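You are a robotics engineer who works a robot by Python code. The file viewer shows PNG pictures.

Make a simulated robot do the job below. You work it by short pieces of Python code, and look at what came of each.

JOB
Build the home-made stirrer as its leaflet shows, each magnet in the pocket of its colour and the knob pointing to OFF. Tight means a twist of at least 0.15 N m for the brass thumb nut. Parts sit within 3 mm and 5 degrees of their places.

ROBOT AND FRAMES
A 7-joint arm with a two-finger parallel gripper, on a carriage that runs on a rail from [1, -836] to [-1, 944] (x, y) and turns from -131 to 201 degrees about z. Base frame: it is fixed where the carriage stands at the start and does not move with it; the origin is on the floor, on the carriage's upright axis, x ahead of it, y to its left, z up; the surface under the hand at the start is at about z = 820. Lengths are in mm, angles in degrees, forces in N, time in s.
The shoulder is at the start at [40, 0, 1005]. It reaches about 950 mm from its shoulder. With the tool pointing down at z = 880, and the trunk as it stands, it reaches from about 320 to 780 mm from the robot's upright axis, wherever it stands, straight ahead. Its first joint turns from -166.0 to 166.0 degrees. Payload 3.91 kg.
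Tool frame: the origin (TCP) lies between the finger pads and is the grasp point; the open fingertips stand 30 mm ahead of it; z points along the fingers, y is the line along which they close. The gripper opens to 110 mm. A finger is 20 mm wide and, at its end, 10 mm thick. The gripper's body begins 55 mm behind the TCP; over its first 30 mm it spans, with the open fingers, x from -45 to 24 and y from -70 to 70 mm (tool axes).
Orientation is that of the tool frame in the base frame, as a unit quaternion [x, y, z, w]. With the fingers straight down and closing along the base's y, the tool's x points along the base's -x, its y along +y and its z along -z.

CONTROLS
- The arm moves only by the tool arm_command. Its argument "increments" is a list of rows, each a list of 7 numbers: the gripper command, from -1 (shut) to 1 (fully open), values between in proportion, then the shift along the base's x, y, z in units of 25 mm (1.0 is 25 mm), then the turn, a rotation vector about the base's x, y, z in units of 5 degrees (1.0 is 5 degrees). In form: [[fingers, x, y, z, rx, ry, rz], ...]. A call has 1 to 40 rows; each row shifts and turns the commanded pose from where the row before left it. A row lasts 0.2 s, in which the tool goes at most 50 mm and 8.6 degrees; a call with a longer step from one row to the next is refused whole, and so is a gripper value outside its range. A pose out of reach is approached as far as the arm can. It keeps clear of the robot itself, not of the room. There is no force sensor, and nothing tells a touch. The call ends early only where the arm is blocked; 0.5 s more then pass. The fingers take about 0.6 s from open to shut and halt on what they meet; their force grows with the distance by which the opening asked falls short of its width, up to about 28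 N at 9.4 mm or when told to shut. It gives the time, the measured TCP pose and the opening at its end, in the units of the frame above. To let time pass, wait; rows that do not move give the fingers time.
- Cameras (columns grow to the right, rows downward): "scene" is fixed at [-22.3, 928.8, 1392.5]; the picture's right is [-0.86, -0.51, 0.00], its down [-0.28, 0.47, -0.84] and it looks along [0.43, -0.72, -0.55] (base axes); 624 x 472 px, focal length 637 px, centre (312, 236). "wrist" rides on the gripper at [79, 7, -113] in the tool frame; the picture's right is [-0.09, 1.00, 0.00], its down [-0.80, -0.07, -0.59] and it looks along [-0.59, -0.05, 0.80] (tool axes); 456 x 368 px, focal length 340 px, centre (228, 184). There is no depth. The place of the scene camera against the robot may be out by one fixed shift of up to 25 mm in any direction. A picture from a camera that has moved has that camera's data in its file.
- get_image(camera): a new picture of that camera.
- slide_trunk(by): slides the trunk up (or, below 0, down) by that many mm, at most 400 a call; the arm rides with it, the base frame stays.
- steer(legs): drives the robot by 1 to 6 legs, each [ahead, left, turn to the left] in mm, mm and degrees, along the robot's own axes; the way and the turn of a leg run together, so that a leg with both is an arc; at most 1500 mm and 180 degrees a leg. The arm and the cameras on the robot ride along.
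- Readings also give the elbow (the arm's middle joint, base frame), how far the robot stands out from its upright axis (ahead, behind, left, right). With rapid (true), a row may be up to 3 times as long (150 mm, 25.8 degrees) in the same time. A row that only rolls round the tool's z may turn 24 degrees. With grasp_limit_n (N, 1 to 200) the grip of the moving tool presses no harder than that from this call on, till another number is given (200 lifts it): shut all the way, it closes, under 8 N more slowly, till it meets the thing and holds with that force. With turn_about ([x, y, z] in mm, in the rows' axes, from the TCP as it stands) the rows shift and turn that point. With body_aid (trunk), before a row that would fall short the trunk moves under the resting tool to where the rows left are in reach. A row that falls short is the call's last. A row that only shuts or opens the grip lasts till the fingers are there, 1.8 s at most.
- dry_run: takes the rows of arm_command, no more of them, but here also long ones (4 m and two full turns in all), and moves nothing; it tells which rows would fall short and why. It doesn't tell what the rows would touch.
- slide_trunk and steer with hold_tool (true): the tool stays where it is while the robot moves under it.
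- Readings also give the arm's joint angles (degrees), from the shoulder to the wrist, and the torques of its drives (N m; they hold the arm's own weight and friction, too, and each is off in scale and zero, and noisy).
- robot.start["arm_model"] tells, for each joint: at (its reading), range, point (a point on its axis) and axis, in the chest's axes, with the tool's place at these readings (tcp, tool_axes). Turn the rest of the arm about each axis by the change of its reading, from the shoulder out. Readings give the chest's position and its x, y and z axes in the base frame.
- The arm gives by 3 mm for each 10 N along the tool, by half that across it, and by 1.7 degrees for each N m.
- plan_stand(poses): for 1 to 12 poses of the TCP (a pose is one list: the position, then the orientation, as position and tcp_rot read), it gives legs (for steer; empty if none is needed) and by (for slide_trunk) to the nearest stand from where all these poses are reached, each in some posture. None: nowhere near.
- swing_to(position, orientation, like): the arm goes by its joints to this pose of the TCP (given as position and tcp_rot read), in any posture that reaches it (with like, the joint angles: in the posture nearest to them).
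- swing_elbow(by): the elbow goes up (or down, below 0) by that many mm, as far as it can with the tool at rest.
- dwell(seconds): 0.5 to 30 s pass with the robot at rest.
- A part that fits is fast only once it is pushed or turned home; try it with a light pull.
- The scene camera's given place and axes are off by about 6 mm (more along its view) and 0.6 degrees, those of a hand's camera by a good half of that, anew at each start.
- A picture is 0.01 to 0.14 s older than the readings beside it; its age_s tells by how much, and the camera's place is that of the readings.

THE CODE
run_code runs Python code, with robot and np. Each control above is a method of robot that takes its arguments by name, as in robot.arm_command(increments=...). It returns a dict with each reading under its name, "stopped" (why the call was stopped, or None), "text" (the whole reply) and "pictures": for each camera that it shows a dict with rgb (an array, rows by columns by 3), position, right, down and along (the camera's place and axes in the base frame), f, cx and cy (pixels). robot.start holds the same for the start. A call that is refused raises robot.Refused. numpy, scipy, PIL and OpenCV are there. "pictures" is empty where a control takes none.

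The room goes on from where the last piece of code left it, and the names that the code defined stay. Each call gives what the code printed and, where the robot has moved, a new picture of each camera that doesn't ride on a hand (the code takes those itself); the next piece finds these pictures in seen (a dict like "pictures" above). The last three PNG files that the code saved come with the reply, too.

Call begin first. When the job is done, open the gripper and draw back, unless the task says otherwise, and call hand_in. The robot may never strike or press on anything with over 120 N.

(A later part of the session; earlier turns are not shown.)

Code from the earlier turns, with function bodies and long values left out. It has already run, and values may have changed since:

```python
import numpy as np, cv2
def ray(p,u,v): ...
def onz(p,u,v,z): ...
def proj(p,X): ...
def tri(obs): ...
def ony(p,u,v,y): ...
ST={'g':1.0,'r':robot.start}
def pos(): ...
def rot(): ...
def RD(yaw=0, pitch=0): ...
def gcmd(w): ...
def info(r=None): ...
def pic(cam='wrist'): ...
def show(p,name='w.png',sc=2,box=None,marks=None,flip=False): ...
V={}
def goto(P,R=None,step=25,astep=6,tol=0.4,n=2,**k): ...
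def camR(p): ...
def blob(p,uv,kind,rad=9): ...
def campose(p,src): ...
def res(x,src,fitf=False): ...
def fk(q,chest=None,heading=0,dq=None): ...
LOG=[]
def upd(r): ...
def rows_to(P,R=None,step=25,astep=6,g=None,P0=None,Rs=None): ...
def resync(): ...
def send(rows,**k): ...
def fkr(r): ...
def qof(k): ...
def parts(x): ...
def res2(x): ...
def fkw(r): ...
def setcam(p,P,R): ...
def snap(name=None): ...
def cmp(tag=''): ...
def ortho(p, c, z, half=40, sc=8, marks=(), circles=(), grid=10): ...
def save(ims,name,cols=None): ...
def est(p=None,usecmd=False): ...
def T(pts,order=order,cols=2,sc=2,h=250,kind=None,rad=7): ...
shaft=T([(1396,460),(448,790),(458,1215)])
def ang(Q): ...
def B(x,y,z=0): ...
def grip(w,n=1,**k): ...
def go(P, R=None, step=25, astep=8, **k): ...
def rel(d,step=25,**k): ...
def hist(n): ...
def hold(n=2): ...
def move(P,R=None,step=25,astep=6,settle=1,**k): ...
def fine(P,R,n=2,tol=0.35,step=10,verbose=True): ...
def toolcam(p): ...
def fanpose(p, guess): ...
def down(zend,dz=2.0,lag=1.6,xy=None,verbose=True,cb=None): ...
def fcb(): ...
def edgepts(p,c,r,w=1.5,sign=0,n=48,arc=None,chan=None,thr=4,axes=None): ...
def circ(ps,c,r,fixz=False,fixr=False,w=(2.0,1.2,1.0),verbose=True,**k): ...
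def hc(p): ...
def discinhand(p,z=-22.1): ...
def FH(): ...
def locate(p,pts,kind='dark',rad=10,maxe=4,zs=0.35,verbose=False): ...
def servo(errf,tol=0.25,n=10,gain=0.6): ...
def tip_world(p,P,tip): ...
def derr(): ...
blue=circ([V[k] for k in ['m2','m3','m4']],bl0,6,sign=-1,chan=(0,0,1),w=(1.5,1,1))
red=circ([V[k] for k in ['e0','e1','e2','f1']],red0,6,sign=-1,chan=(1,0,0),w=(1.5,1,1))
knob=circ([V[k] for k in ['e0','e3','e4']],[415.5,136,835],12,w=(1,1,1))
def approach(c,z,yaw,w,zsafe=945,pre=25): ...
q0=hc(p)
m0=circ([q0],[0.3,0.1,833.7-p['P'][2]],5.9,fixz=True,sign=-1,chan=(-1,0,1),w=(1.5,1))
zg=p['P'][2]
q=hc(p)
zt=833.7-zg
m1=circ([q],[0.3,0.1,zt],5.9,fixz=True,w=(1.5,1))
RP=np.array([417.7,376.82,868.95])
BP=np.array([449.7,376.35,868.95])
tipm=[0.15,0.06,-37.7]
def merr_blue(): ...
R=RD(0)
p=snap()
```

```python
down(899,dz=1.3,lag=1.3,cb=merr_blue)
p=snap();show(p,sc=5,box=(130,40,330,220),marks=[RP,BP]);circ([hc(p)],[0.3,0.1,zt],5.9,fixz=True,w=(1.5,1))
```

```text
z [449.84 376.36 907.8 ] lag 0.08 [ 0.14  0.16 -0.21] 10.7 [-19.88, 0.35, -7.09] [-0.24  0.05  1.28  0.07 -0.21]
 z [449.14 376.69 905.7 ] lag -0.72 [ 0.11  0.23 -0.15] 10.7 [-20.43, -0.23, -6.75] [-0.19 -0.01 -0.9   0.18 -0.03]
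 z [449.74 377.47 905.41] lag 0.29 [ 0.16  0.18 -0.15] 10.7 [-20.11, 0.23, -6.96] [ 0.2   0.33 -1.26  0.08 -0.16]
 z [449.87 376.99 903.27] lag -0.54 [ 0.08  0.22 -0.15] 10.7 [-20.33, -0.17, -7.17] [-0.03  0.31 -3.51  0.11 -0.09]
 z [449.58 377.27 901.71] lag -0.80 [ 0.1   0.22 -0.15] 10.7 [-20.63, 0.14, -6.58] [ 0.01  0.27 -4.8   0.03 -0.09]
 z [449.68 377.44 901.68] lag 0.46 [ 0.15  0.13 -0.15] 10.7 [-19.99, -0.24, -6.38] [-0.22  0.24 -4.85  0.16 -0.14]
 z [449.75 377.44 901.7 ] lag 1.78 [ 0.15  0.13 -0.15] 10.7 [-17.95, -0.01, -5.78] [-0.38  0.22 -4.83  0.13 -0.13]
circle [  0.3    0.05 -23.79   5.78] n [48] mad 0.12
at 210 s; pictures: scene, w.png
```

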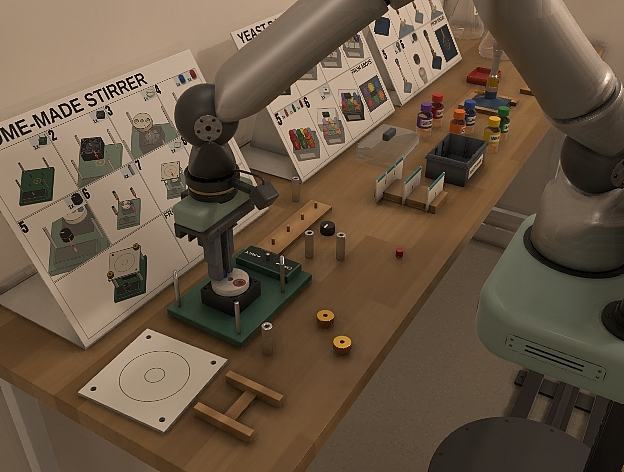

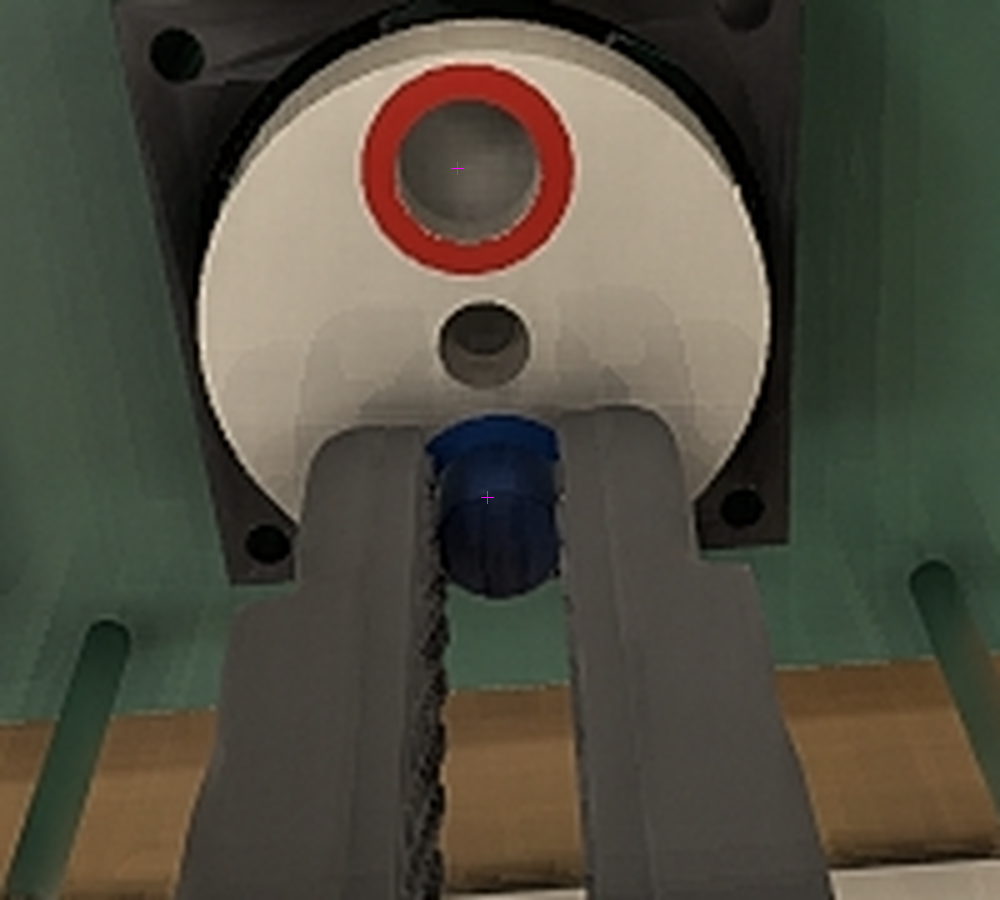

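```python
rel([0,0,1.3],step=2,settle=2)
grip(26);send(hold(1));rel([0,0,15],step=5);rel([0,0,30]);p=snap('after_blue');show(p,'a.png',sc=4,box=(100,0,360,200))
c=circ([p],[*BP[:2],877.9],5.9,fixz=True,w=(1.5,1));circ([p],RP,9.06,fixz=True,sign=1,chan=(0,1,0))
go([360,260,950],RD(0))
p=approach(red,857.2,0,28);zg=p['P'][2];zt=833.7-zg
q0=hc(p);m0=circ([q0],[0.3,0.1,zt],5.9,fixz=True,sign=-1,chan=(1,0,0),w=(1.5,1))
save([ortho(q0,[0,0],zt,15,20,circles=[(m0[0],m0[1],m0[3])],grid=5),ortho(q0,[0,0],zt-14,15,20,circles=[(m0[0],m0[1],m0[3])],grid=5)],'b.png')
```

```text
circle [450.13 377.07 877.9    6.12] n [47] mad 0.20
circle [418.05 377.49 868.95   9.06] n [48] mad 0.05
at [282.47 138.61 857.27] err [0.49 0.37 0.07] [-0.3  -0.03  0.33] open 27.9
circle [ -0.41   0.38 -23.51   5.8 ] n [48] mad 0.18
at 222 s; pictures: scene, a.png, b.png
```

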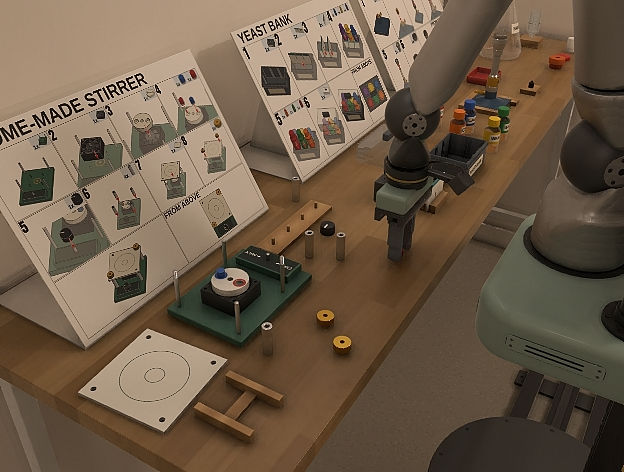

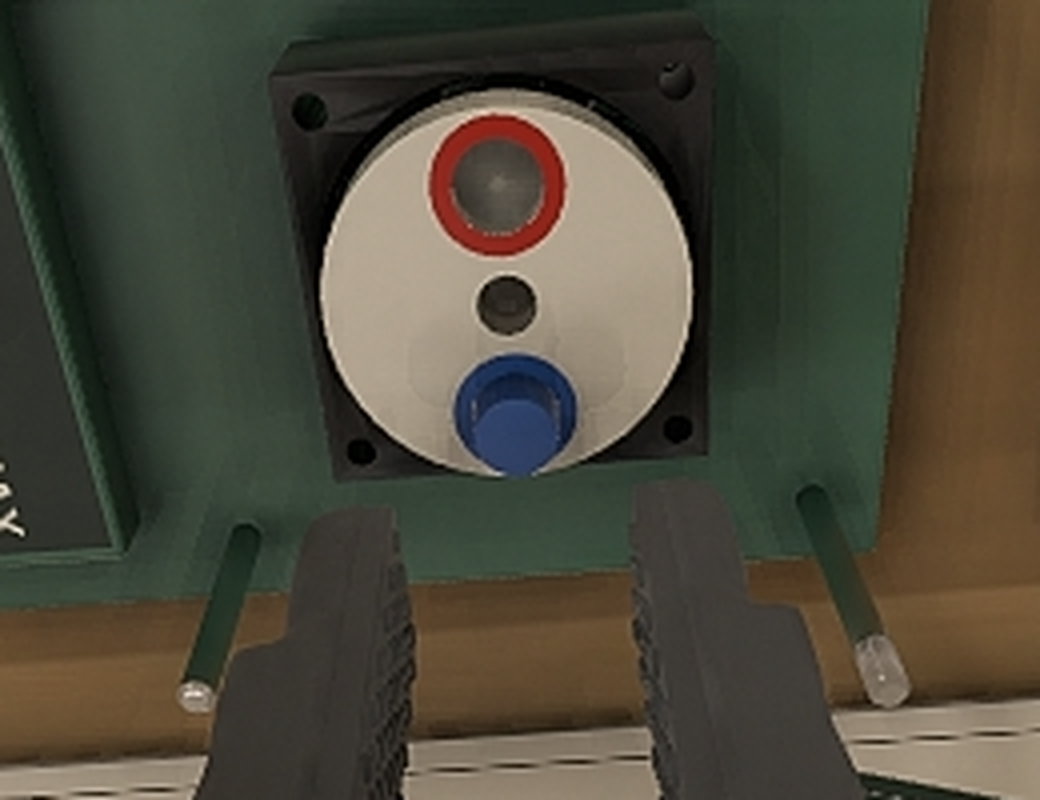

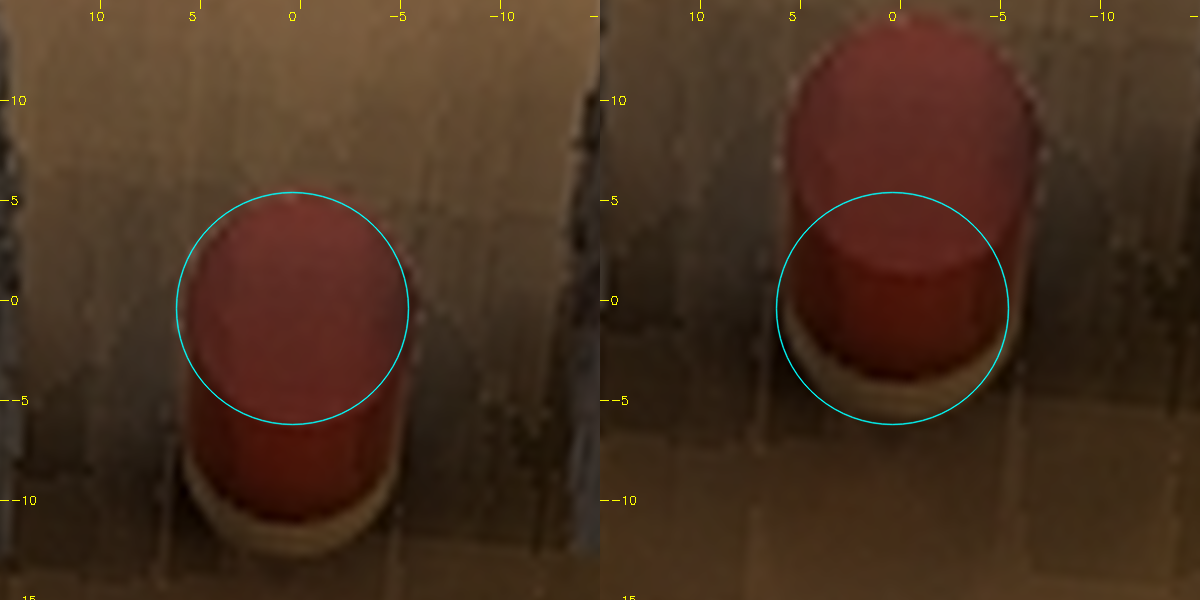

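```python
grip(None,grasp_limit_n=15);send(hold(2));cmp()
rel([0,0,15],step=5);rel([0,0,78]);p=snap('mg');q=hc(p)
m1=circ([q],[-0.3,0.1,zt],5.9,fixz=True,w=(1.5,1))
im1=[ortho(q,[0,0],zt,15,20,circles=[(m1[0],m1[1],m1[3])],grid=5),ortho(q,[0,0],zt-14,15,20,circles=[(m1[0],m1[1],m1[3])],grid=5)]
save(im1,'a.png')
tipm=[m1[0],m1[1],zt-13.9]
def merr_red():
    p=snap();c=circ([p],[*((RP+BP)/2)],26.05,fixz=True,sign=-1,w=(2,1),verbose=False,arc=(180,55),fixr=True)
    P=p['P']-(c[:3]-(RP+BP)/2);P2=locate(p,FH()[0:2],maxe=5)
    e=tip_world(p,P2-[0.1,-0.13,0],tipm)-RP
    return np.r_[e,(P2-P)[:2]]
R=RD(0)
go([RP[0]-10,RP[1],950],R);go([RP[0],RP[1]+.5,920],R,step=12);fine([RP[0]+.5,RP[1]+.5,909],R)
servo(merr_red)
p=snap();setcam(p,locate(p,FH()[0:2],maxe=5),p['RR']);show(p,sc=5,box=(130,40,330,220),marks=[RP,BP]+FH())
save(ortho(p,RP,RP[2],15,20,circles=[(RP[0],RP[1],9.05),(RP[0],RP[1],6.3)]),'b.png')
```

```text
t 224.2 cmd [280.33 139.57 856.93] est-cmd [ 2.32 -1.22  0.36] rot [-0.09  0.19  0.11] open 11.2 q [-35.7, 9.0, -6.1, 146.7, 1.8, 24.5, 27.8] 
circle [ -0.98   0.2  -23.51   5.91] n [48] mad 0.10
at [417.54 377.54 909.42] err [-0.66  0.22  0.42] [-0.04 -0.31 -0.29] open 11.2
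 err [-2.11  0.53  2.99 -1.91 -1.12]
 err [-0.5   0.17  2.89 -1.02 -0.99]
 err [-0.07 -0.73  2.65 -1.02 -0.69]
 err [-0.55  0.19  2.84 -0.84 -0.85]
 err [ 0.27  0.03  2.94 -1.89 -1.43]
 err [ 0.16  0.03  2.89 -2.56 -0.66]
at 236 s; pictures: scene, a.png, w.png, b.png
```

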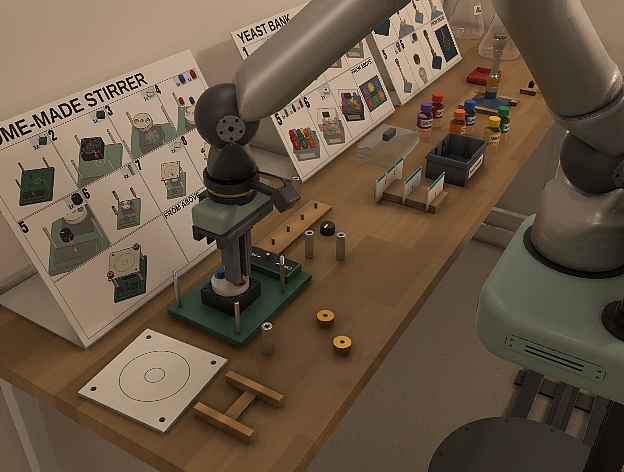

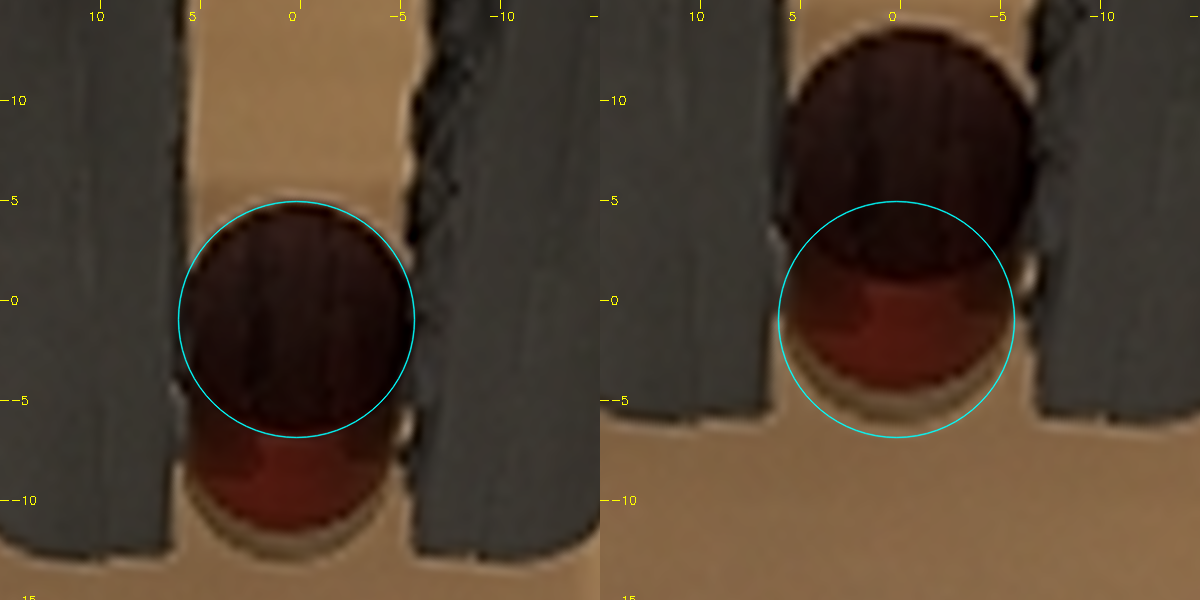

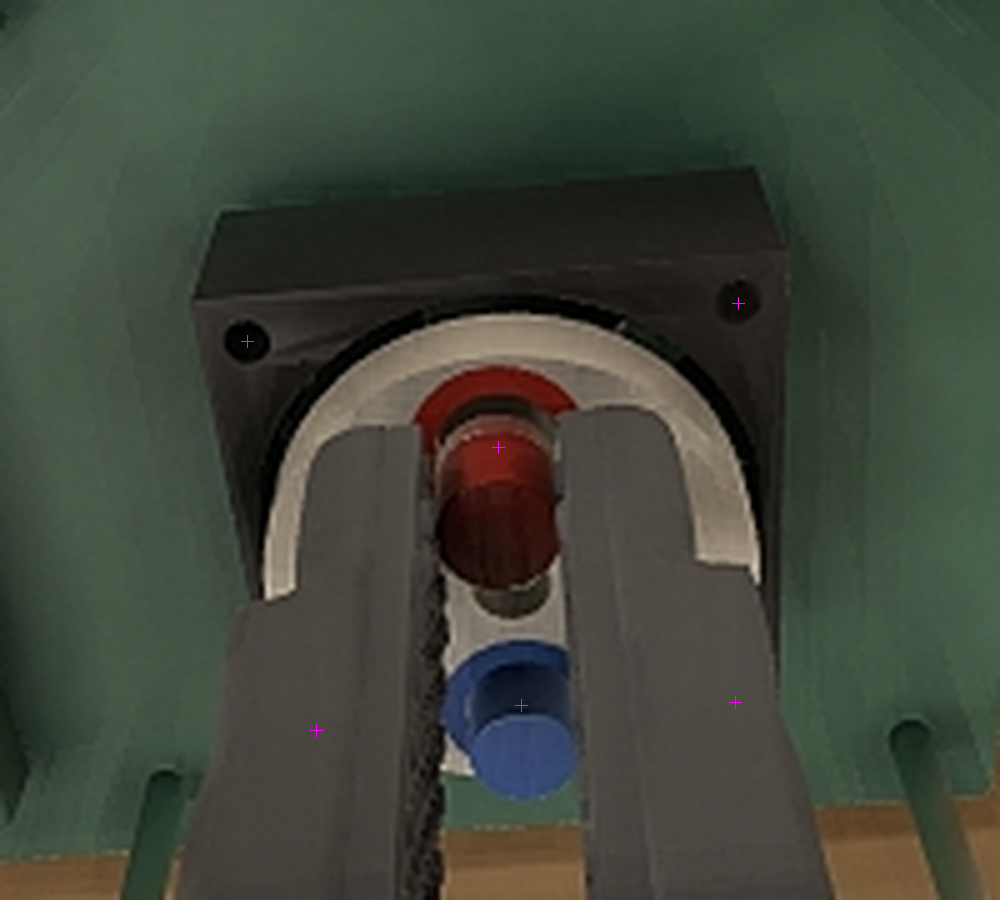

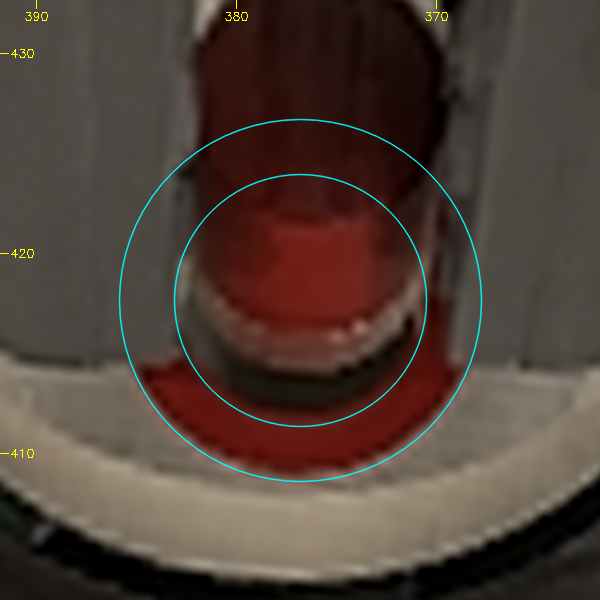

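```python
def merr_red():
    p=snap();P2=locate(p,FH()[0:2],maxe=5)
    return tip_world(p,P2-[0.35,-0.05,0],tipm)-RP
rel([0.15,0,-1],settle=2);servo(merr_red,n=4)
down(898.5,dz=1.3,lag=1.3,cb=merr_red)
p=snap();show(p,sc=5,box=(130,40,330,220));circ([hc(p)],[-1,0.1,zt],5.9,fixz=True,w=(1.5,1))
```

```text
err [ 0.1  -0.06  1.74]
 z [419.91 377.18 906.75] lag 0.17 [ 0.01 -0.1  -0.03] 11.2 [-19.26, 0.14, -6.74] [0.14 0.05 0.3 ]
 z [419.33 377.1  905.56] lag 0.28 [-0.05 -0.05 -0.03] 11.2 [-19.2, -0.21, -6.62] [ 0.04  0.05 -0.7 ]
 z [419.29 377.1  905.52] lag 1.54 [-0.05 -0.05 -0.03] 11.2 [-18.51, 0.14, -6.29] [-0.13  0.08 -0.81]
circle [ -0.94   0.02 -23.51   5.81] n [48] mad 0.10
at 238 s; pictures: scene, w.png
```

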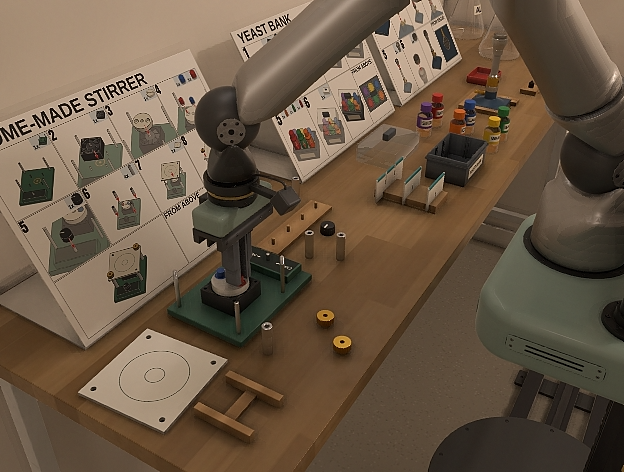

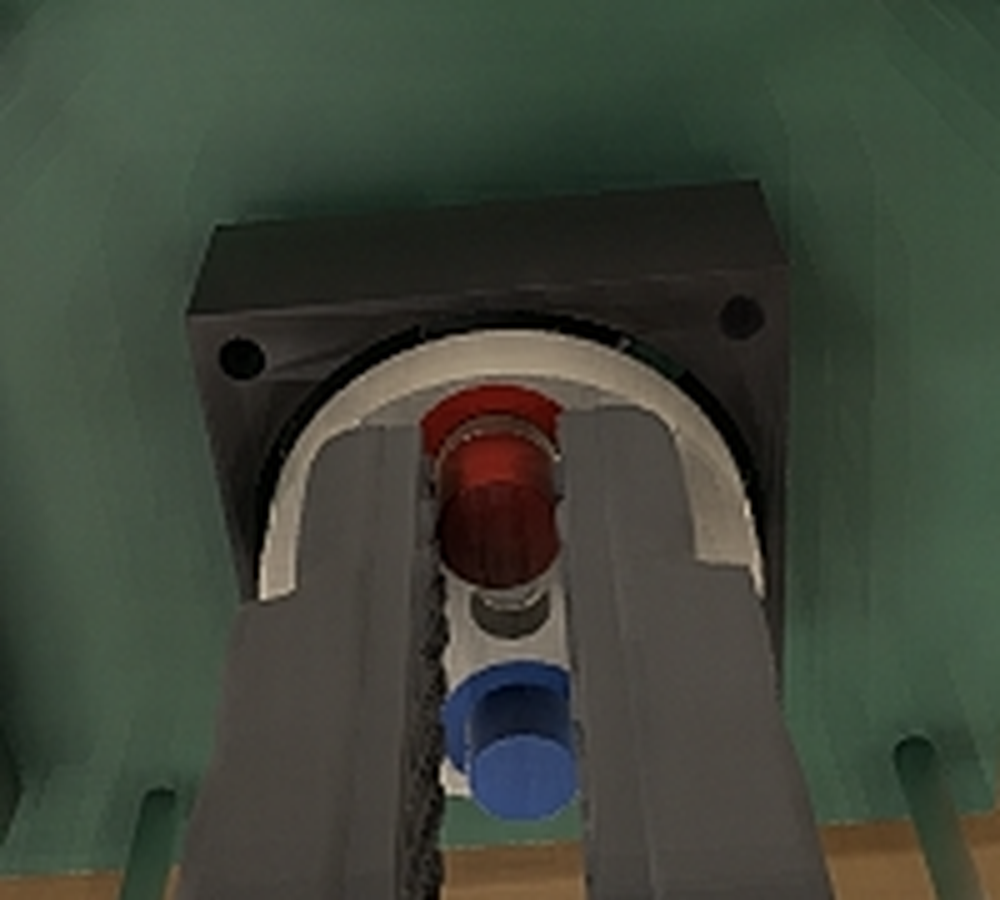

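```python
def fanfix(p):
    setcam(p,locate(p,FH()[0:2],maxe=5)-[0.35,-0.05,0],p['RR']);return p
p=fanfix(p);ims=[ortho(p,RP,RP[2],15,20,circles=[(RP[0],RP[1],9.05)],grid=5)]
print(circ([p],RP,9.06,fixz=True,fixr=True,sign=1,chan=(0,1,0),w=(1.5,1),arc=(180,40)),circ([p],[*BP[:2],877.9],6,fixz=True,w=(1.5,1)))
rel([0,0,3.5],settle=2);p=fanfix(snap());print(merr_red())
ims.append(ortho(p,RP,RP[2],15,20,circles=[(RP[0],RP[1],9.05)],grid=5))
q=hc(p);ims.append(ortho(q,[0,0],zt-13.9,15,20,circles=[(tipm[0],tipm[1],6)],grid=5))
save(ims,'a.png')
```

```text
circle [417.7  376.8  868.95   9.06] n [11] mad 0.04
circle [449.56 376.38 877.9    5.8 ] n [48] mad 0.13
[417.7  376.8  868.95   9.06] [449.56 376.38 877.9    5.8 ]
[0.46 0.43 1.45]
at 239 s; pictures: scene, a.png
```

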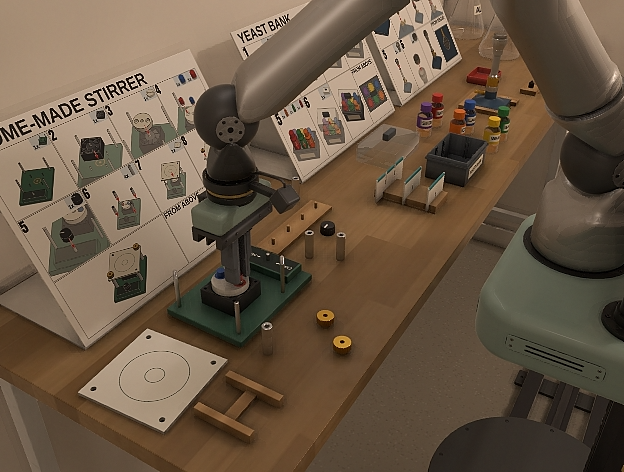

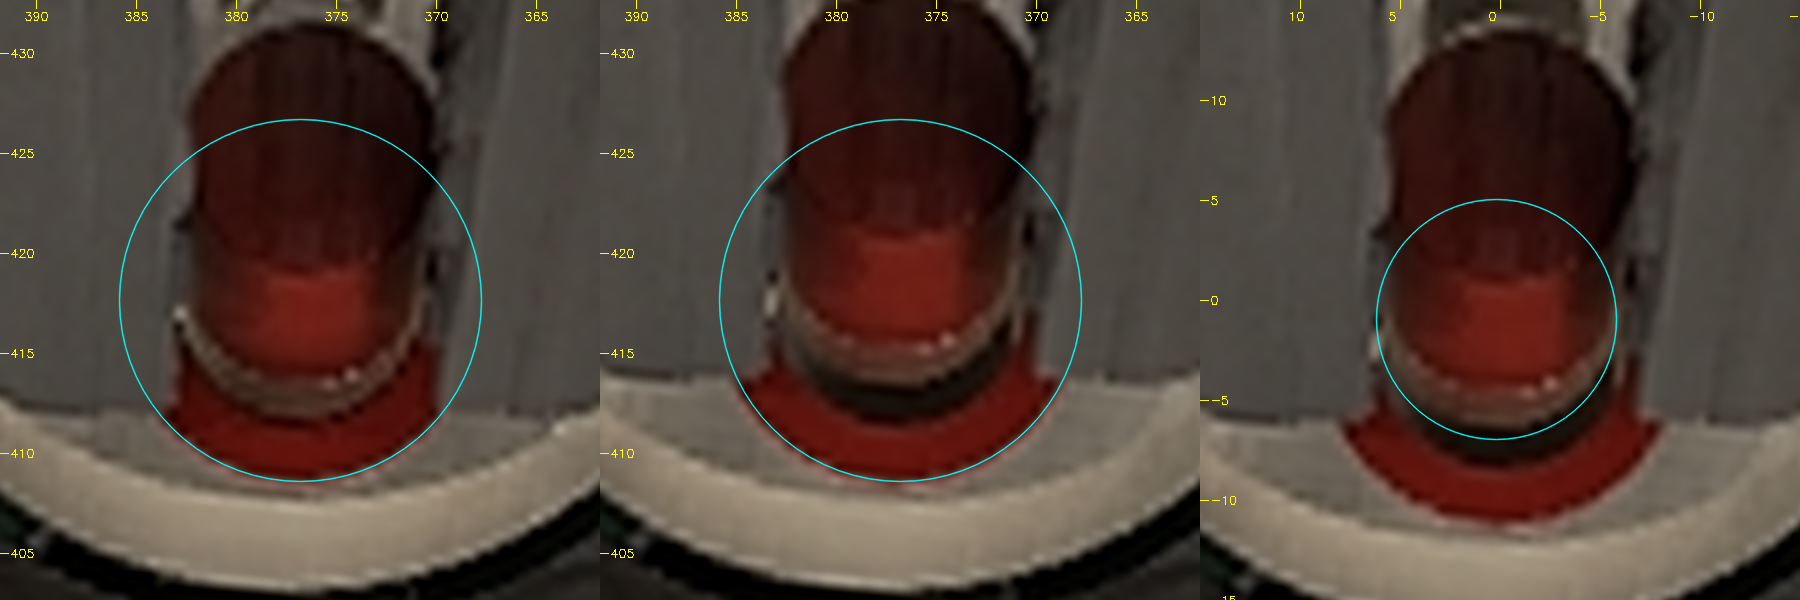

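```python
def merr_red():
    p=snap();P2=locate(p,FH()[0:2],maxe=5)
    return tip_world(p,P2-[0.05,-0.05,0],tipm)-RP
servo(merr_red,n=8,tol=0.2,gain=0.5)
down(898.5,dz=1.1,lag=1.6,cb=merr_red)
p=snap();show(p,sc=5,box=(130,40,330,220));circ([hc(p)],[-1,0.1,zt],5.9,fixz=True,w=(1.5,1))
```

```text
err [0.89 0.38 1.36]
 err [ 0.08 -0.22  1.07]
 err [ 0.17 -0.17  1.18]
 err [ 0.17 -0.17  1.17]
 err [-0.33  0.43  1.49]
 err [-0.25  0.32  1.44]
 err [-0.24  0.31  1.42]
 err [ 0.19 -0.29  1.11]
 z [418.95 376.64 906.35] lag 0.07 [-0.04 -0.05 -0.1 ] 11.2 [-19.48, -0.3, -6.46] [ 0.09 -0.14  0.18]
 z [418.99 376.57 904.9 ] lag -0.28 [-0.1  -0.   -0.11] 11.2 [-19.37, 0.32, -6.71] [ 0.18 -0.18 -1.3 ]
 z [418.8  377.32 903.84] lag -0.24 [-0.02 -0.03 -0.04] 11.2 [-19.37, -0.32, -7.27] [ 0.02 -0.02 -2.03]
 z [418.59 377.02 903.19] lag 0.22 [-0.02 -0.03 -0.04] 11.2 [-19.26, 0.38, -6.68] [ 0.02 -0.17 -3.39]
 z [418.98 377.41 902.29] lag 0.41 [ 0.02 -0.08 -0.04] 11.2 [-19.75, -0.31, -6.52] [-0.12 -0.17 -4.19]
 z [418.76 377.33 901.5 ] lag 0.72 [-0.03 -0.03 -0.04] 11.2 [-17.88, -0.48, -6.45] [-0.07  0.02 -4.87]
 z [418.85 377.35 901.5 ] lag 1.82 [ 0.   -0.03 -0.04] 11.2 [-16.86, -0.08, -5.94] [-0.07  0.09 -4.87]
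circle [ -0.88   0.03 -23.51   5.78] n [47] mad 0.12
at 249 s; pictures: scene, w.png
```

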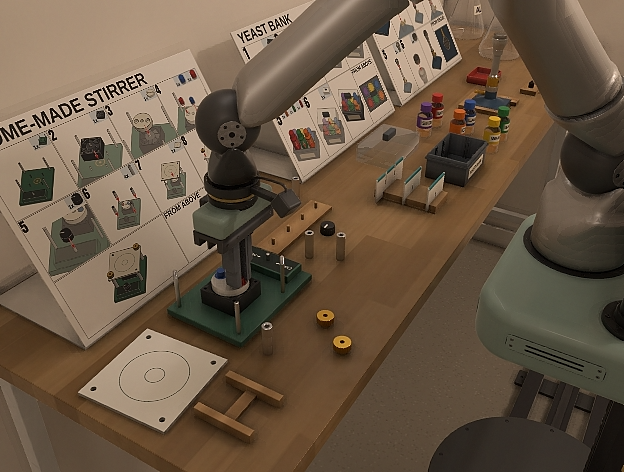

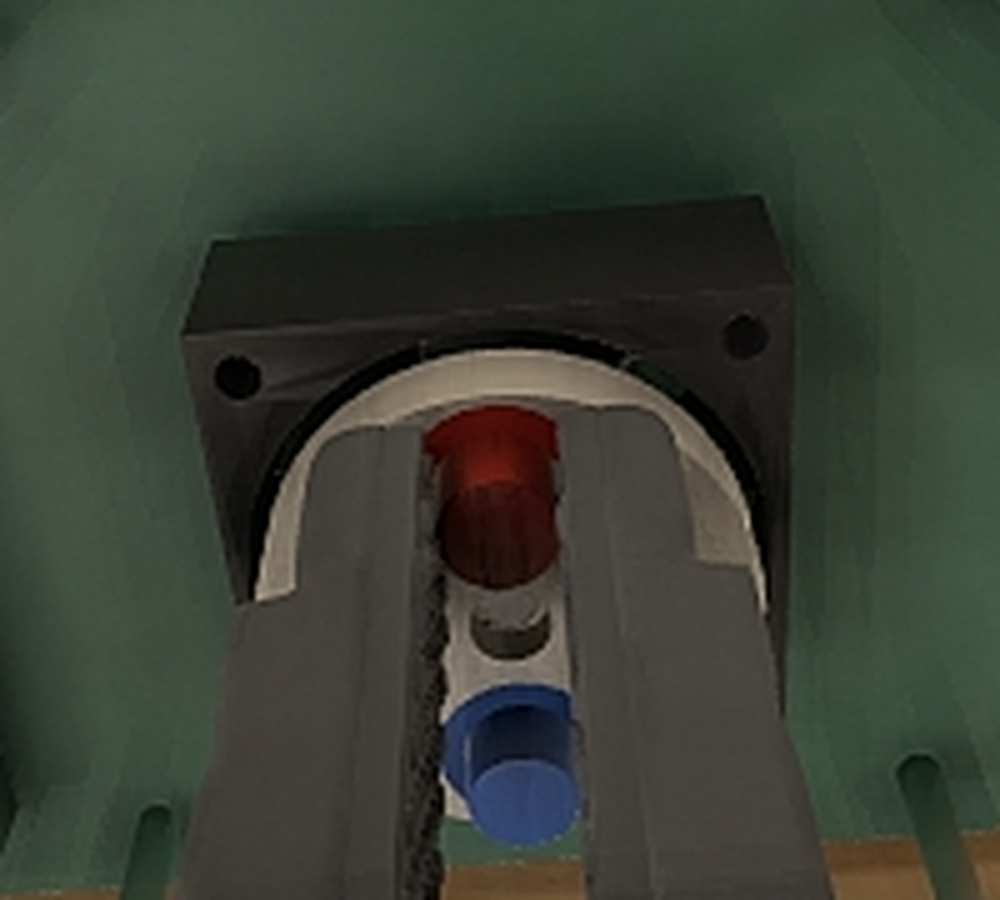

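```python
rel([0,0,1.4],step=2,settle=2)
grip(26);send(hold(1));rel([0,0,15],step=5);rel([0,0,25]);snap('n0')
grip(70)
for nm,(x_,y_,z_,yaw,pit) in dict(n1=(433,360,940,90,0),n2=(432.4,285,935,90,0),n3=(432.4,280,900,90,0),n4=(432.4,280,935,90,0),n5=(432.4,287,935,0,0),n6=(432.4,287,935,180,0)).items():
    if nm=='n3': grip(30)
    r=move([x_,y_,z_],RD(yaw,pit),astep=8);snap(nm)
    if nm=='n4': grip(70)
    if r['stopped']:break
order=['n0','n1','n2','n3','n5','n6']
save([cv2.resize(V[k]['rgb'][:250],None,fx=2,fy=2,interpolation=cv2.INTER_CUBIC) for k in order],'a.png',2)
ps=[V['n0'],V['n1']]
circ(ps,[*RP[:2],878],6,w=(1.5,1,1));circ(ps,[*BP[:2],878],6,w=(1.5,1,1))
save([ortho(V[k],shaft,858,10,20,grid=5) for k in ['n2','n3','n5','n6']],'b.png')
```

```text
circle [418.68 377.39 877.07   6.  ] n [48, 47] mad 0.21
circle [450.99 377.   877.08   6.05] n [48, 48] mad 0.23
at 268 s; pictures: scene, a.png, b.png
```

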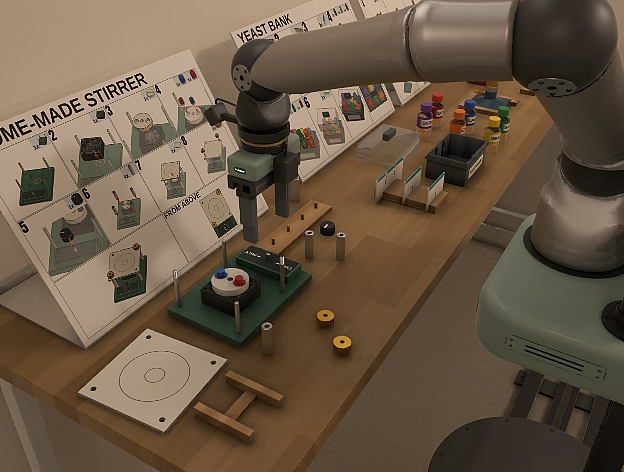

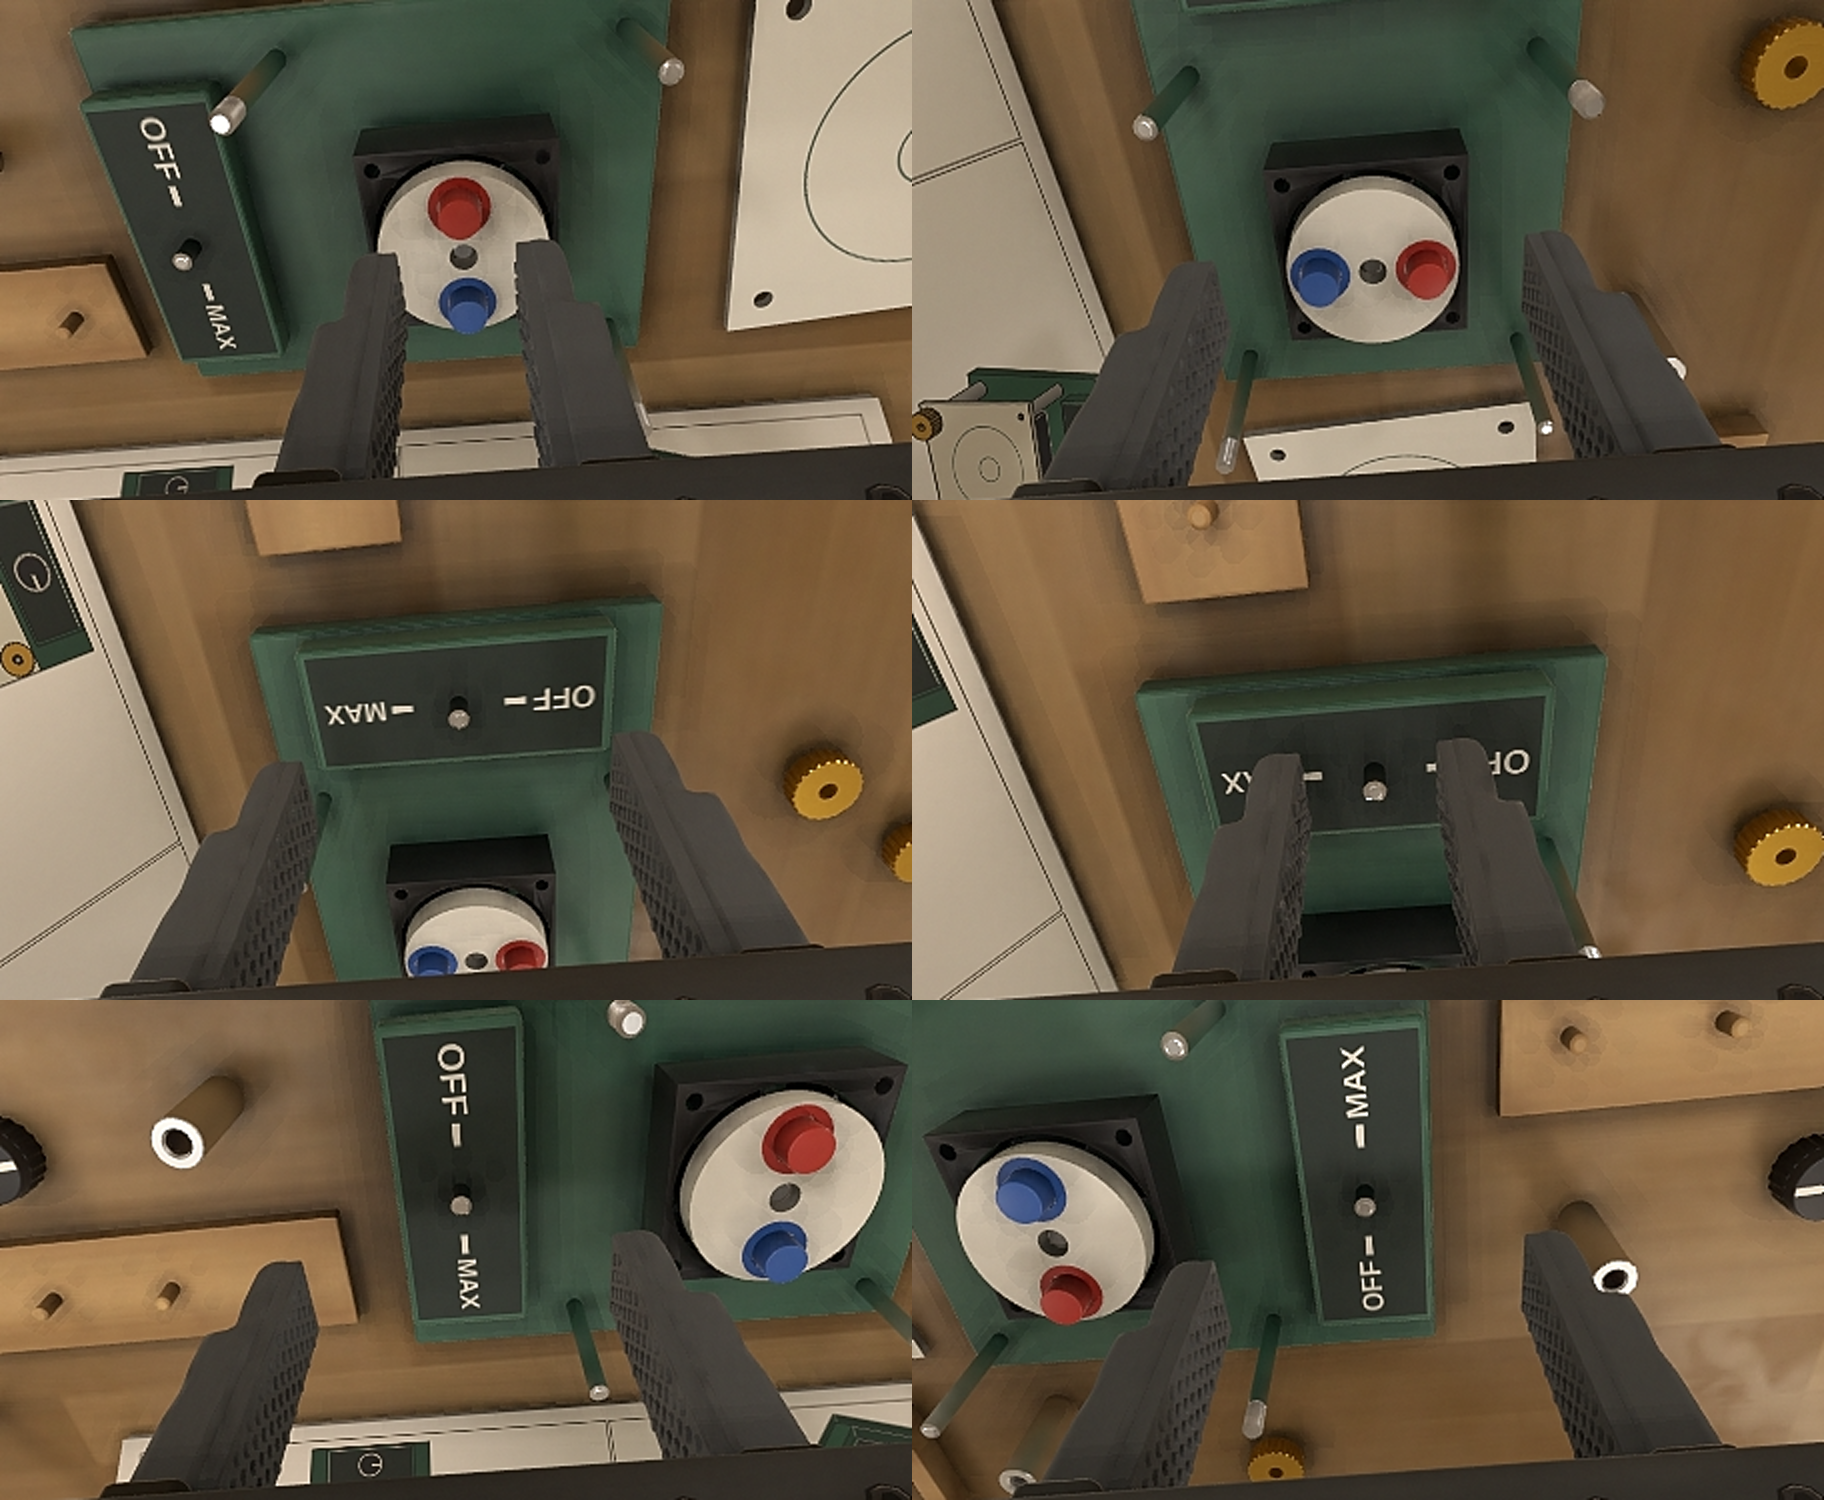

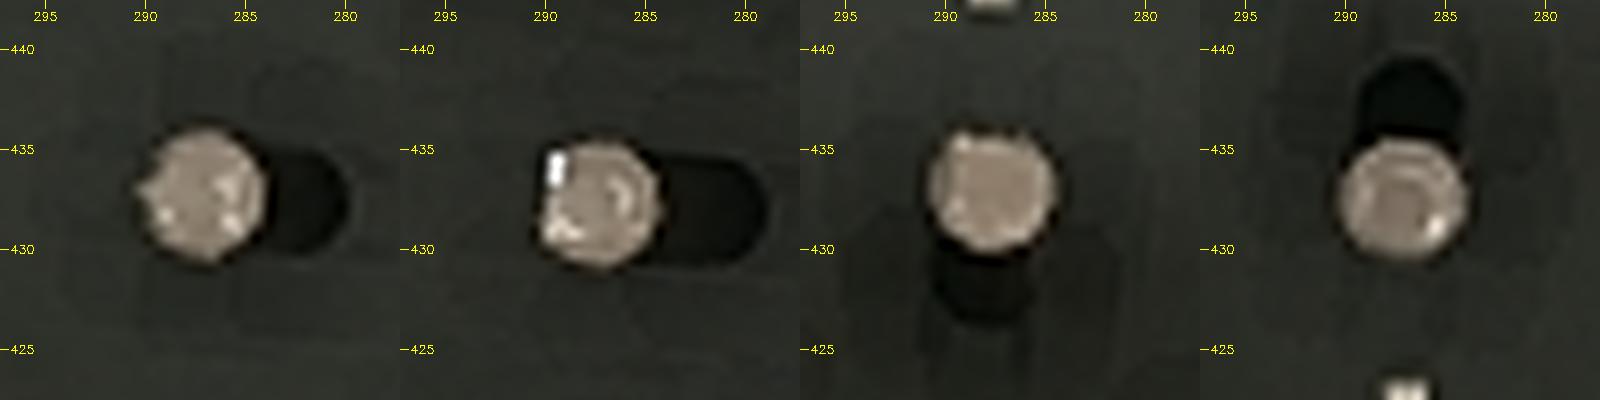

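```python
def whitebar(p,c,z,half=6,sc=12,thr=None):
    im=ortho(p,c,z,half,sc,grid=0).astype(float).mean(2)
    lo,hi=np.percentile(im,20),np.percentile(im,99);m=(im>(lo+hi)/2).astype(np.uint8)
    n,lab,st,ce=cv2.connectedComponentsWithStats(m)
    i=1+np.argmin([np.hypot(*(ce[i]-half*sc))+(1e3 if st[i][4]<4*sc*sc else 0) for i in range(1,n)])
    yy,xx=np.nonzero(lab==i);X=c[0]+half-(yy+.5)/sc;Y=c[1]+half-(xx+.5)/sc
    w,v=np.linalg.eigh(np.cov(X,Y));a=np.degrees(np.arctan2(v[1,1],v[0,1]))%180
    return np.array([X.mean(),Y.mean(),z]),a,np.sqrt(12*w)
tk={}
for nm,dx in [('off',-17),('max',17)]:
    o=[]
    for k in ['n2','n5','n6','b2','b4','n0']:
        c,a,sz=whitebar(V[k],[432.4+dx,287.3],849);o.append((V[k],*proj(V[k],c)))
    tk[nm],e=tri(o);print(nm,tk[nm],np.array(e).ravel(),sz)
print((tk['off']+tk['max'])/2,np.degrees(np.arctan2(*(tk['off']-tk['max'])[1::-1])))
sh=circ([V[k] for k in ['n2','n3','n5','n6']],[432.5,287.3,858],3,sign=-1,w=(1,1))
for k in ['e0','e3','e4','v3']: print(whitebar(V[k],[415.4,142],835.6,half=8))
print(onz(V['e4'],565/2,250/2,826),onz(V['e4'],565/2,100/2,826))
move([420,230,945],RD(90),astep=8);move([415,160,945],RD(0),astep=8)
p=approach(knob,855.5,-87.2,34);print(p['P'])
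show(p,sc=3,box=(0,0,456,260),marks=[knob[:3]])
```

```text
off [414.92 287.51 847.42] [ 0.3  0.2 -0.8 -0.3 -0.1 -0.1  0.1  0.2 -0.1  0.2  0.5  0.2] [2.11 6.31]
max [450.24 286.95 847.4 ] [ 0.4  0.2 -0.8 -0.5 -0.2  0.   0.2  0.1 -0.3  0.2  0.4  0.2] [2.09 6.27]
[432.58 287.23 847.41] 179.08097835256476
circle [432.61 287.25 857.99   2.96] n [48, 48, 48, 48] mad 0.20
(array([415.34, 141.78, 835.6 ]), np.float64(93.05078616170788), array([ 2.72, 10.61]))
(array([415.36, 142.07, 835.6 ]), np.float64(93.24785105116499), array([ 2.69, 10.52]))
(array([415.44, 141.96, 835.6 ]), np.float64(93.32629888191497), array([ 2.74, 10.67]))
(array([417.79, 141.01, 835.6 ]), np.float64(93.52618415665842), array([ 2.81, 10.91]))
[445.96 130.58 826.  ] [446.08 182.36 826.  ]
at [415.77 136.13 855.82] err [0.12 0.44 0.32] [ -0.02  -0.09 -13.63] open 34.1
[415.9  136.21 855.84]
at 281 s; pictures: scene, w.png
```

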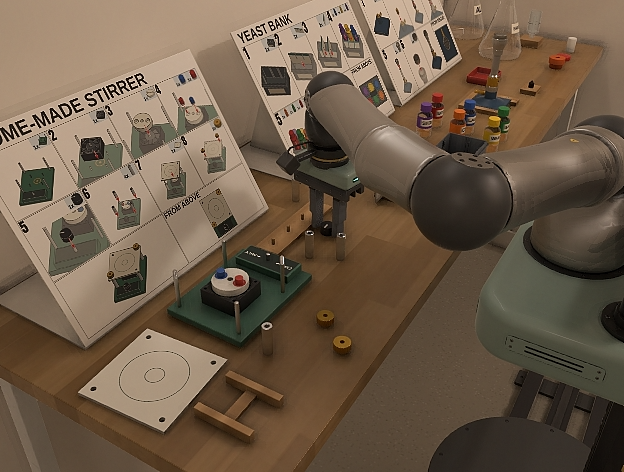

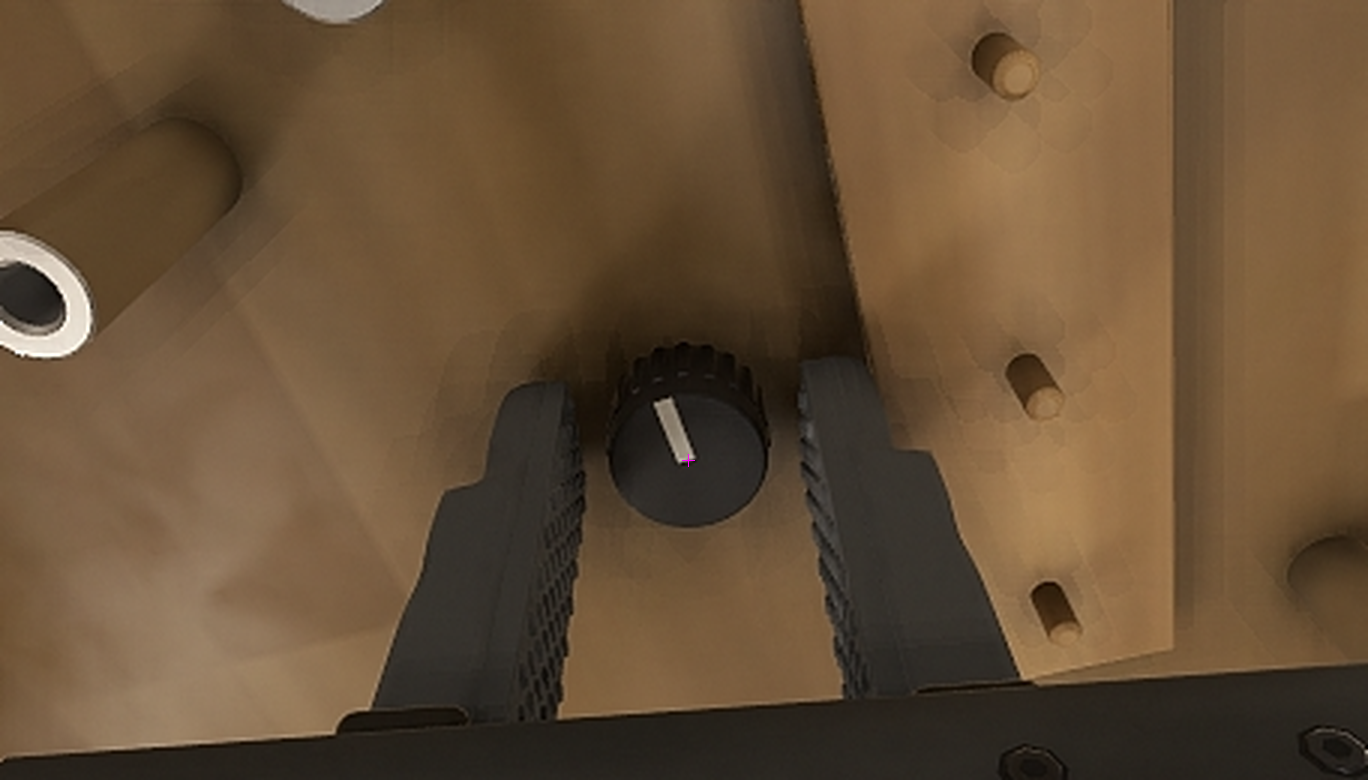

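```python
R=RD(0)
for l in LOG[-14:]:
    r=l['r'];Pf,Rf=fkw(r)
    print(r['time'],'cmd',l['P'],'fk',Pf,'rcmd',(l['R']*R.inv()).as_rotvec(degrees=True),'rfk',(Rf*R.inv()).as_rotvec(degrees=True),r['joint angles'],r['elbow'],r['stopped'])
print(LOG[-5]['r']['text']);print(LOG[-4]['r']['text']);print(ST['r']['text'])
```

```text
259.0 cmd [432.4 280.  900. ] fk [432.7  278.37 900.64] rcmd [ 0.  0. 90.] rfk [-0.14  0.43 89.91] [-23.5, 26.4, 14.8, 108.8, -9.3, 46.3, -46.6] [222.4, 86.7, 1325.8] None
259.7 cmd [432.4 280.  935. ] fk [432.84 278.54 936.19] rcmd [-0.  0. 90.] rfk [-0.18  0.31 89.94] [-22.8, 23.2, 15.6, 107.1, -8.1, 51.0, -47.6] [205.3, 80.5, 1338.9] None
260.3 cmd [432.4 280.  935. ] fk [432.57 278.3  936.19] rcmd [-0.  0. 90.] rfk [-0.18  0.42 89.94] [-22.8, 23.2, 15.6, 107.1, -8.1, 51.1, -47.6] [205.3, 80.5, 1338.9] None
263.2 cmd [432.4 287.  935. ] fk [432.23 286.41 936.47] rcmd [ 0.  0. -0.] rfk [0.11 0.31 0.03] [-37.6, 23.0, -1.9, 106.3, 1.3, 50.9, 35.0] [184.3, 111.4, 1340.7] None
268.4 cmd [432.4 287.  935. ] fk [432.9  285.81 935.38] rcmd [  0.  -0. 180.] rfk [   0.38    0.06 -179.97] [-88.9, 51.4, -78.7, 106.6, 54.2, 70.8, 172.4] [83.7, 300.4, 1238.7] None
269.6 cmd [420. 230. 945.] fk [430.16 275.58 944.09] rcmd [ 0.  0. 90.] rfk [ -0.21   0.15 163.6 ] [-84.3, 92.3, -113.5, 107.6, 84.8, 112.9, 172.5] [113.4, 373.2, 992.2] None
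270.3 cmd [415. 160. 945.] fk [429.76 275.   935.88] rcmd [-0. -0. -0.] rfk [ -0.16   0.16 163.52] [-83.6, 94.1, -114.9, 107.8, 86.1, 114.8, 172.3] [117.6, 377.3, 988.3] None
270.8 cmd [415.   160.   953.95] fk [429.89 275.32 951.6 ] rcmd [-0. -0. -0.] rfk [ -0.06   0.08 163.72] [-83.4, 93.1, -115.4, 107.2, 85.2, 115.1, 172.1] [117.7, 370.6, 996.6] None
272.0 cmd [400.82  20.28 948.49] fk [429.65 273.67 945.56] rcmd [  0.    0.  -87.2] rfk [ -0.14   0.24 163.25] [-83.4, 93.1, -115.4, 107.4, 85.0, 115.0, 172.3] [118.5, 374.6, 993.9] None
274.7 cmd [ 386.86 -117.61  883.34] fk [414.63 135.6  878.4 ] rcmd [  0.    0.  -87.2] rfk [ -0.05  -0.06 163.03] [-80.7, 84.5, -99.7, 125.7, 79.9, 94.6, 151.1] [137.0, 366.6, 1050.8] None
277.3 cmd [ 387.56 -117.45  884.59] fk [415.7  135.93 882.16] rcmd [ -0.01  -0.02 -32.32] rfk [   0.11   -0.   -142.22] [-81.3, 79.9, -97.7, 125.4, 77.4, 90.3, 97.4] [135.1, 361.5, 1075.0] None
278.7 cmd [ 387.43 -117.7   858.1 ] fk [415.73 135.81 855.83] rcmd [ -0.01  -0.02 -32.32] rfk [   0.06    0.03 -142.34] [-81.1, 81.9, -94.6, 126.2, 80.8, 88.9, 97.0] [134.8, 366.8, 1063.7] None
280.2 cmd [ 387.33 -117.83  858.  ] fk [415.64 135.95 856.76] rcmd [-0.03 -0.02 -4.76] rfk [   0.07   -0.06 -114.66] [-81.3, 80.0, -93.7, 126.2, 79.8, 87.0, 69.7] [133.6, 364.0, 1071.5] None
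281.3 cmd [ 387.28 -118.05  857.35] fk [415.75 136.23 855.89] rcmd [-0.02  0.02  8.95] rfk [   0.07   -0.12 -100.81] [-81.4, 79.0, -93.0, 126.2, 79.4, 85.8, 56.1] [133.7, 364.4, 1078.5] None
time: 274.7
position: [414.1, 134.7, 880.3]
tcp_rot: [0.989, -0.147, 0.0, 0.0]
opening: 34.1
joint angles: [-80.7, 84.5, -99.7, 125.7, 79.9, 94.6, 151.1]
joint torques: [-0.11, -16.67, -9.39, -1.68, -0.22, -0.03, 0.05]
elbow: [137.0, 366.6, 1050.8]
joints allow a turn about the tool's z of: [20.0, -360.0]
trunk travel left (down, up): [-450.0, 140.0]
robot x, y, heading: [-0.4, 0.0, 0.0]
stands out: [513.0, 209.0, 1155.0, 1046.0]
chest position: [1.1, -1.6, 1006.1]
chest axes: [[1.0, 0.0, 0.0], [0.0, 1.0, 0.0], [0.0, 0.0, 1.0]]
time: 277.3
position: [415.5, 135.8, 881.3]
tcp_rot: [0.946, 0.324, 0.0, 0.001]
opening: 34.1
joint angles: [-81.3, 79.9, -97.7, 125.4, 77.4, 90.3, 97.4]
joint torques: [-0.01, -16.48, -9.08, -1.71, -0.15, 0.02, 0.1]
elbow: [135.1, 361.5, 1075.0]
joints allow a turn about the tool's z of: [70.0, -360.0]
trunk travel left (down, up): [-450.0, 140.0]
robot x, y, heading: [-0.3, 0.0, 0.0]
stands out: [507.0, 209.0, 1155.0, 1046.0]
chest position: [0.0, 0.0, 1004.7]
chest axes: [[1.0, 0.0, 0.0], [0.0, 1.0, 0.0], [0.0, 0.0, 1.0]]
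time: 281.3
position: [415.2, 135.5, 855.6]
tcp_rot: [0.771, 0.637, 0.0, 0.0]
opening: 34.1
joint angles: [-81.4, 79.0, -93.0, 126.2, 79.4, 85.8, 56.1]
joint torques: [0.63, -16.47, -8.42, -1.5, -0.14, 0.02, 0.09]
elbow: [133.7, 364.4, 1078.5]
joints allow a turn about the tool's z of: [110.0, -350.0]
trunk travel left (down, up): [-450.0, 140.0]
robot x, y, heading: [-0.3, 0.0, 0.0]
stands out: [475.0, 209.0, 1155.0, 1046.0]
chest position: [0.2, -0.2, 1002.9]
chest axes: [[1.0, 0.0, 0.0], [0.0, 1.0, 0.0], [0.0, 0.0, 1.0]]
at 281 s; pictures: none, as the robot has not moved
```

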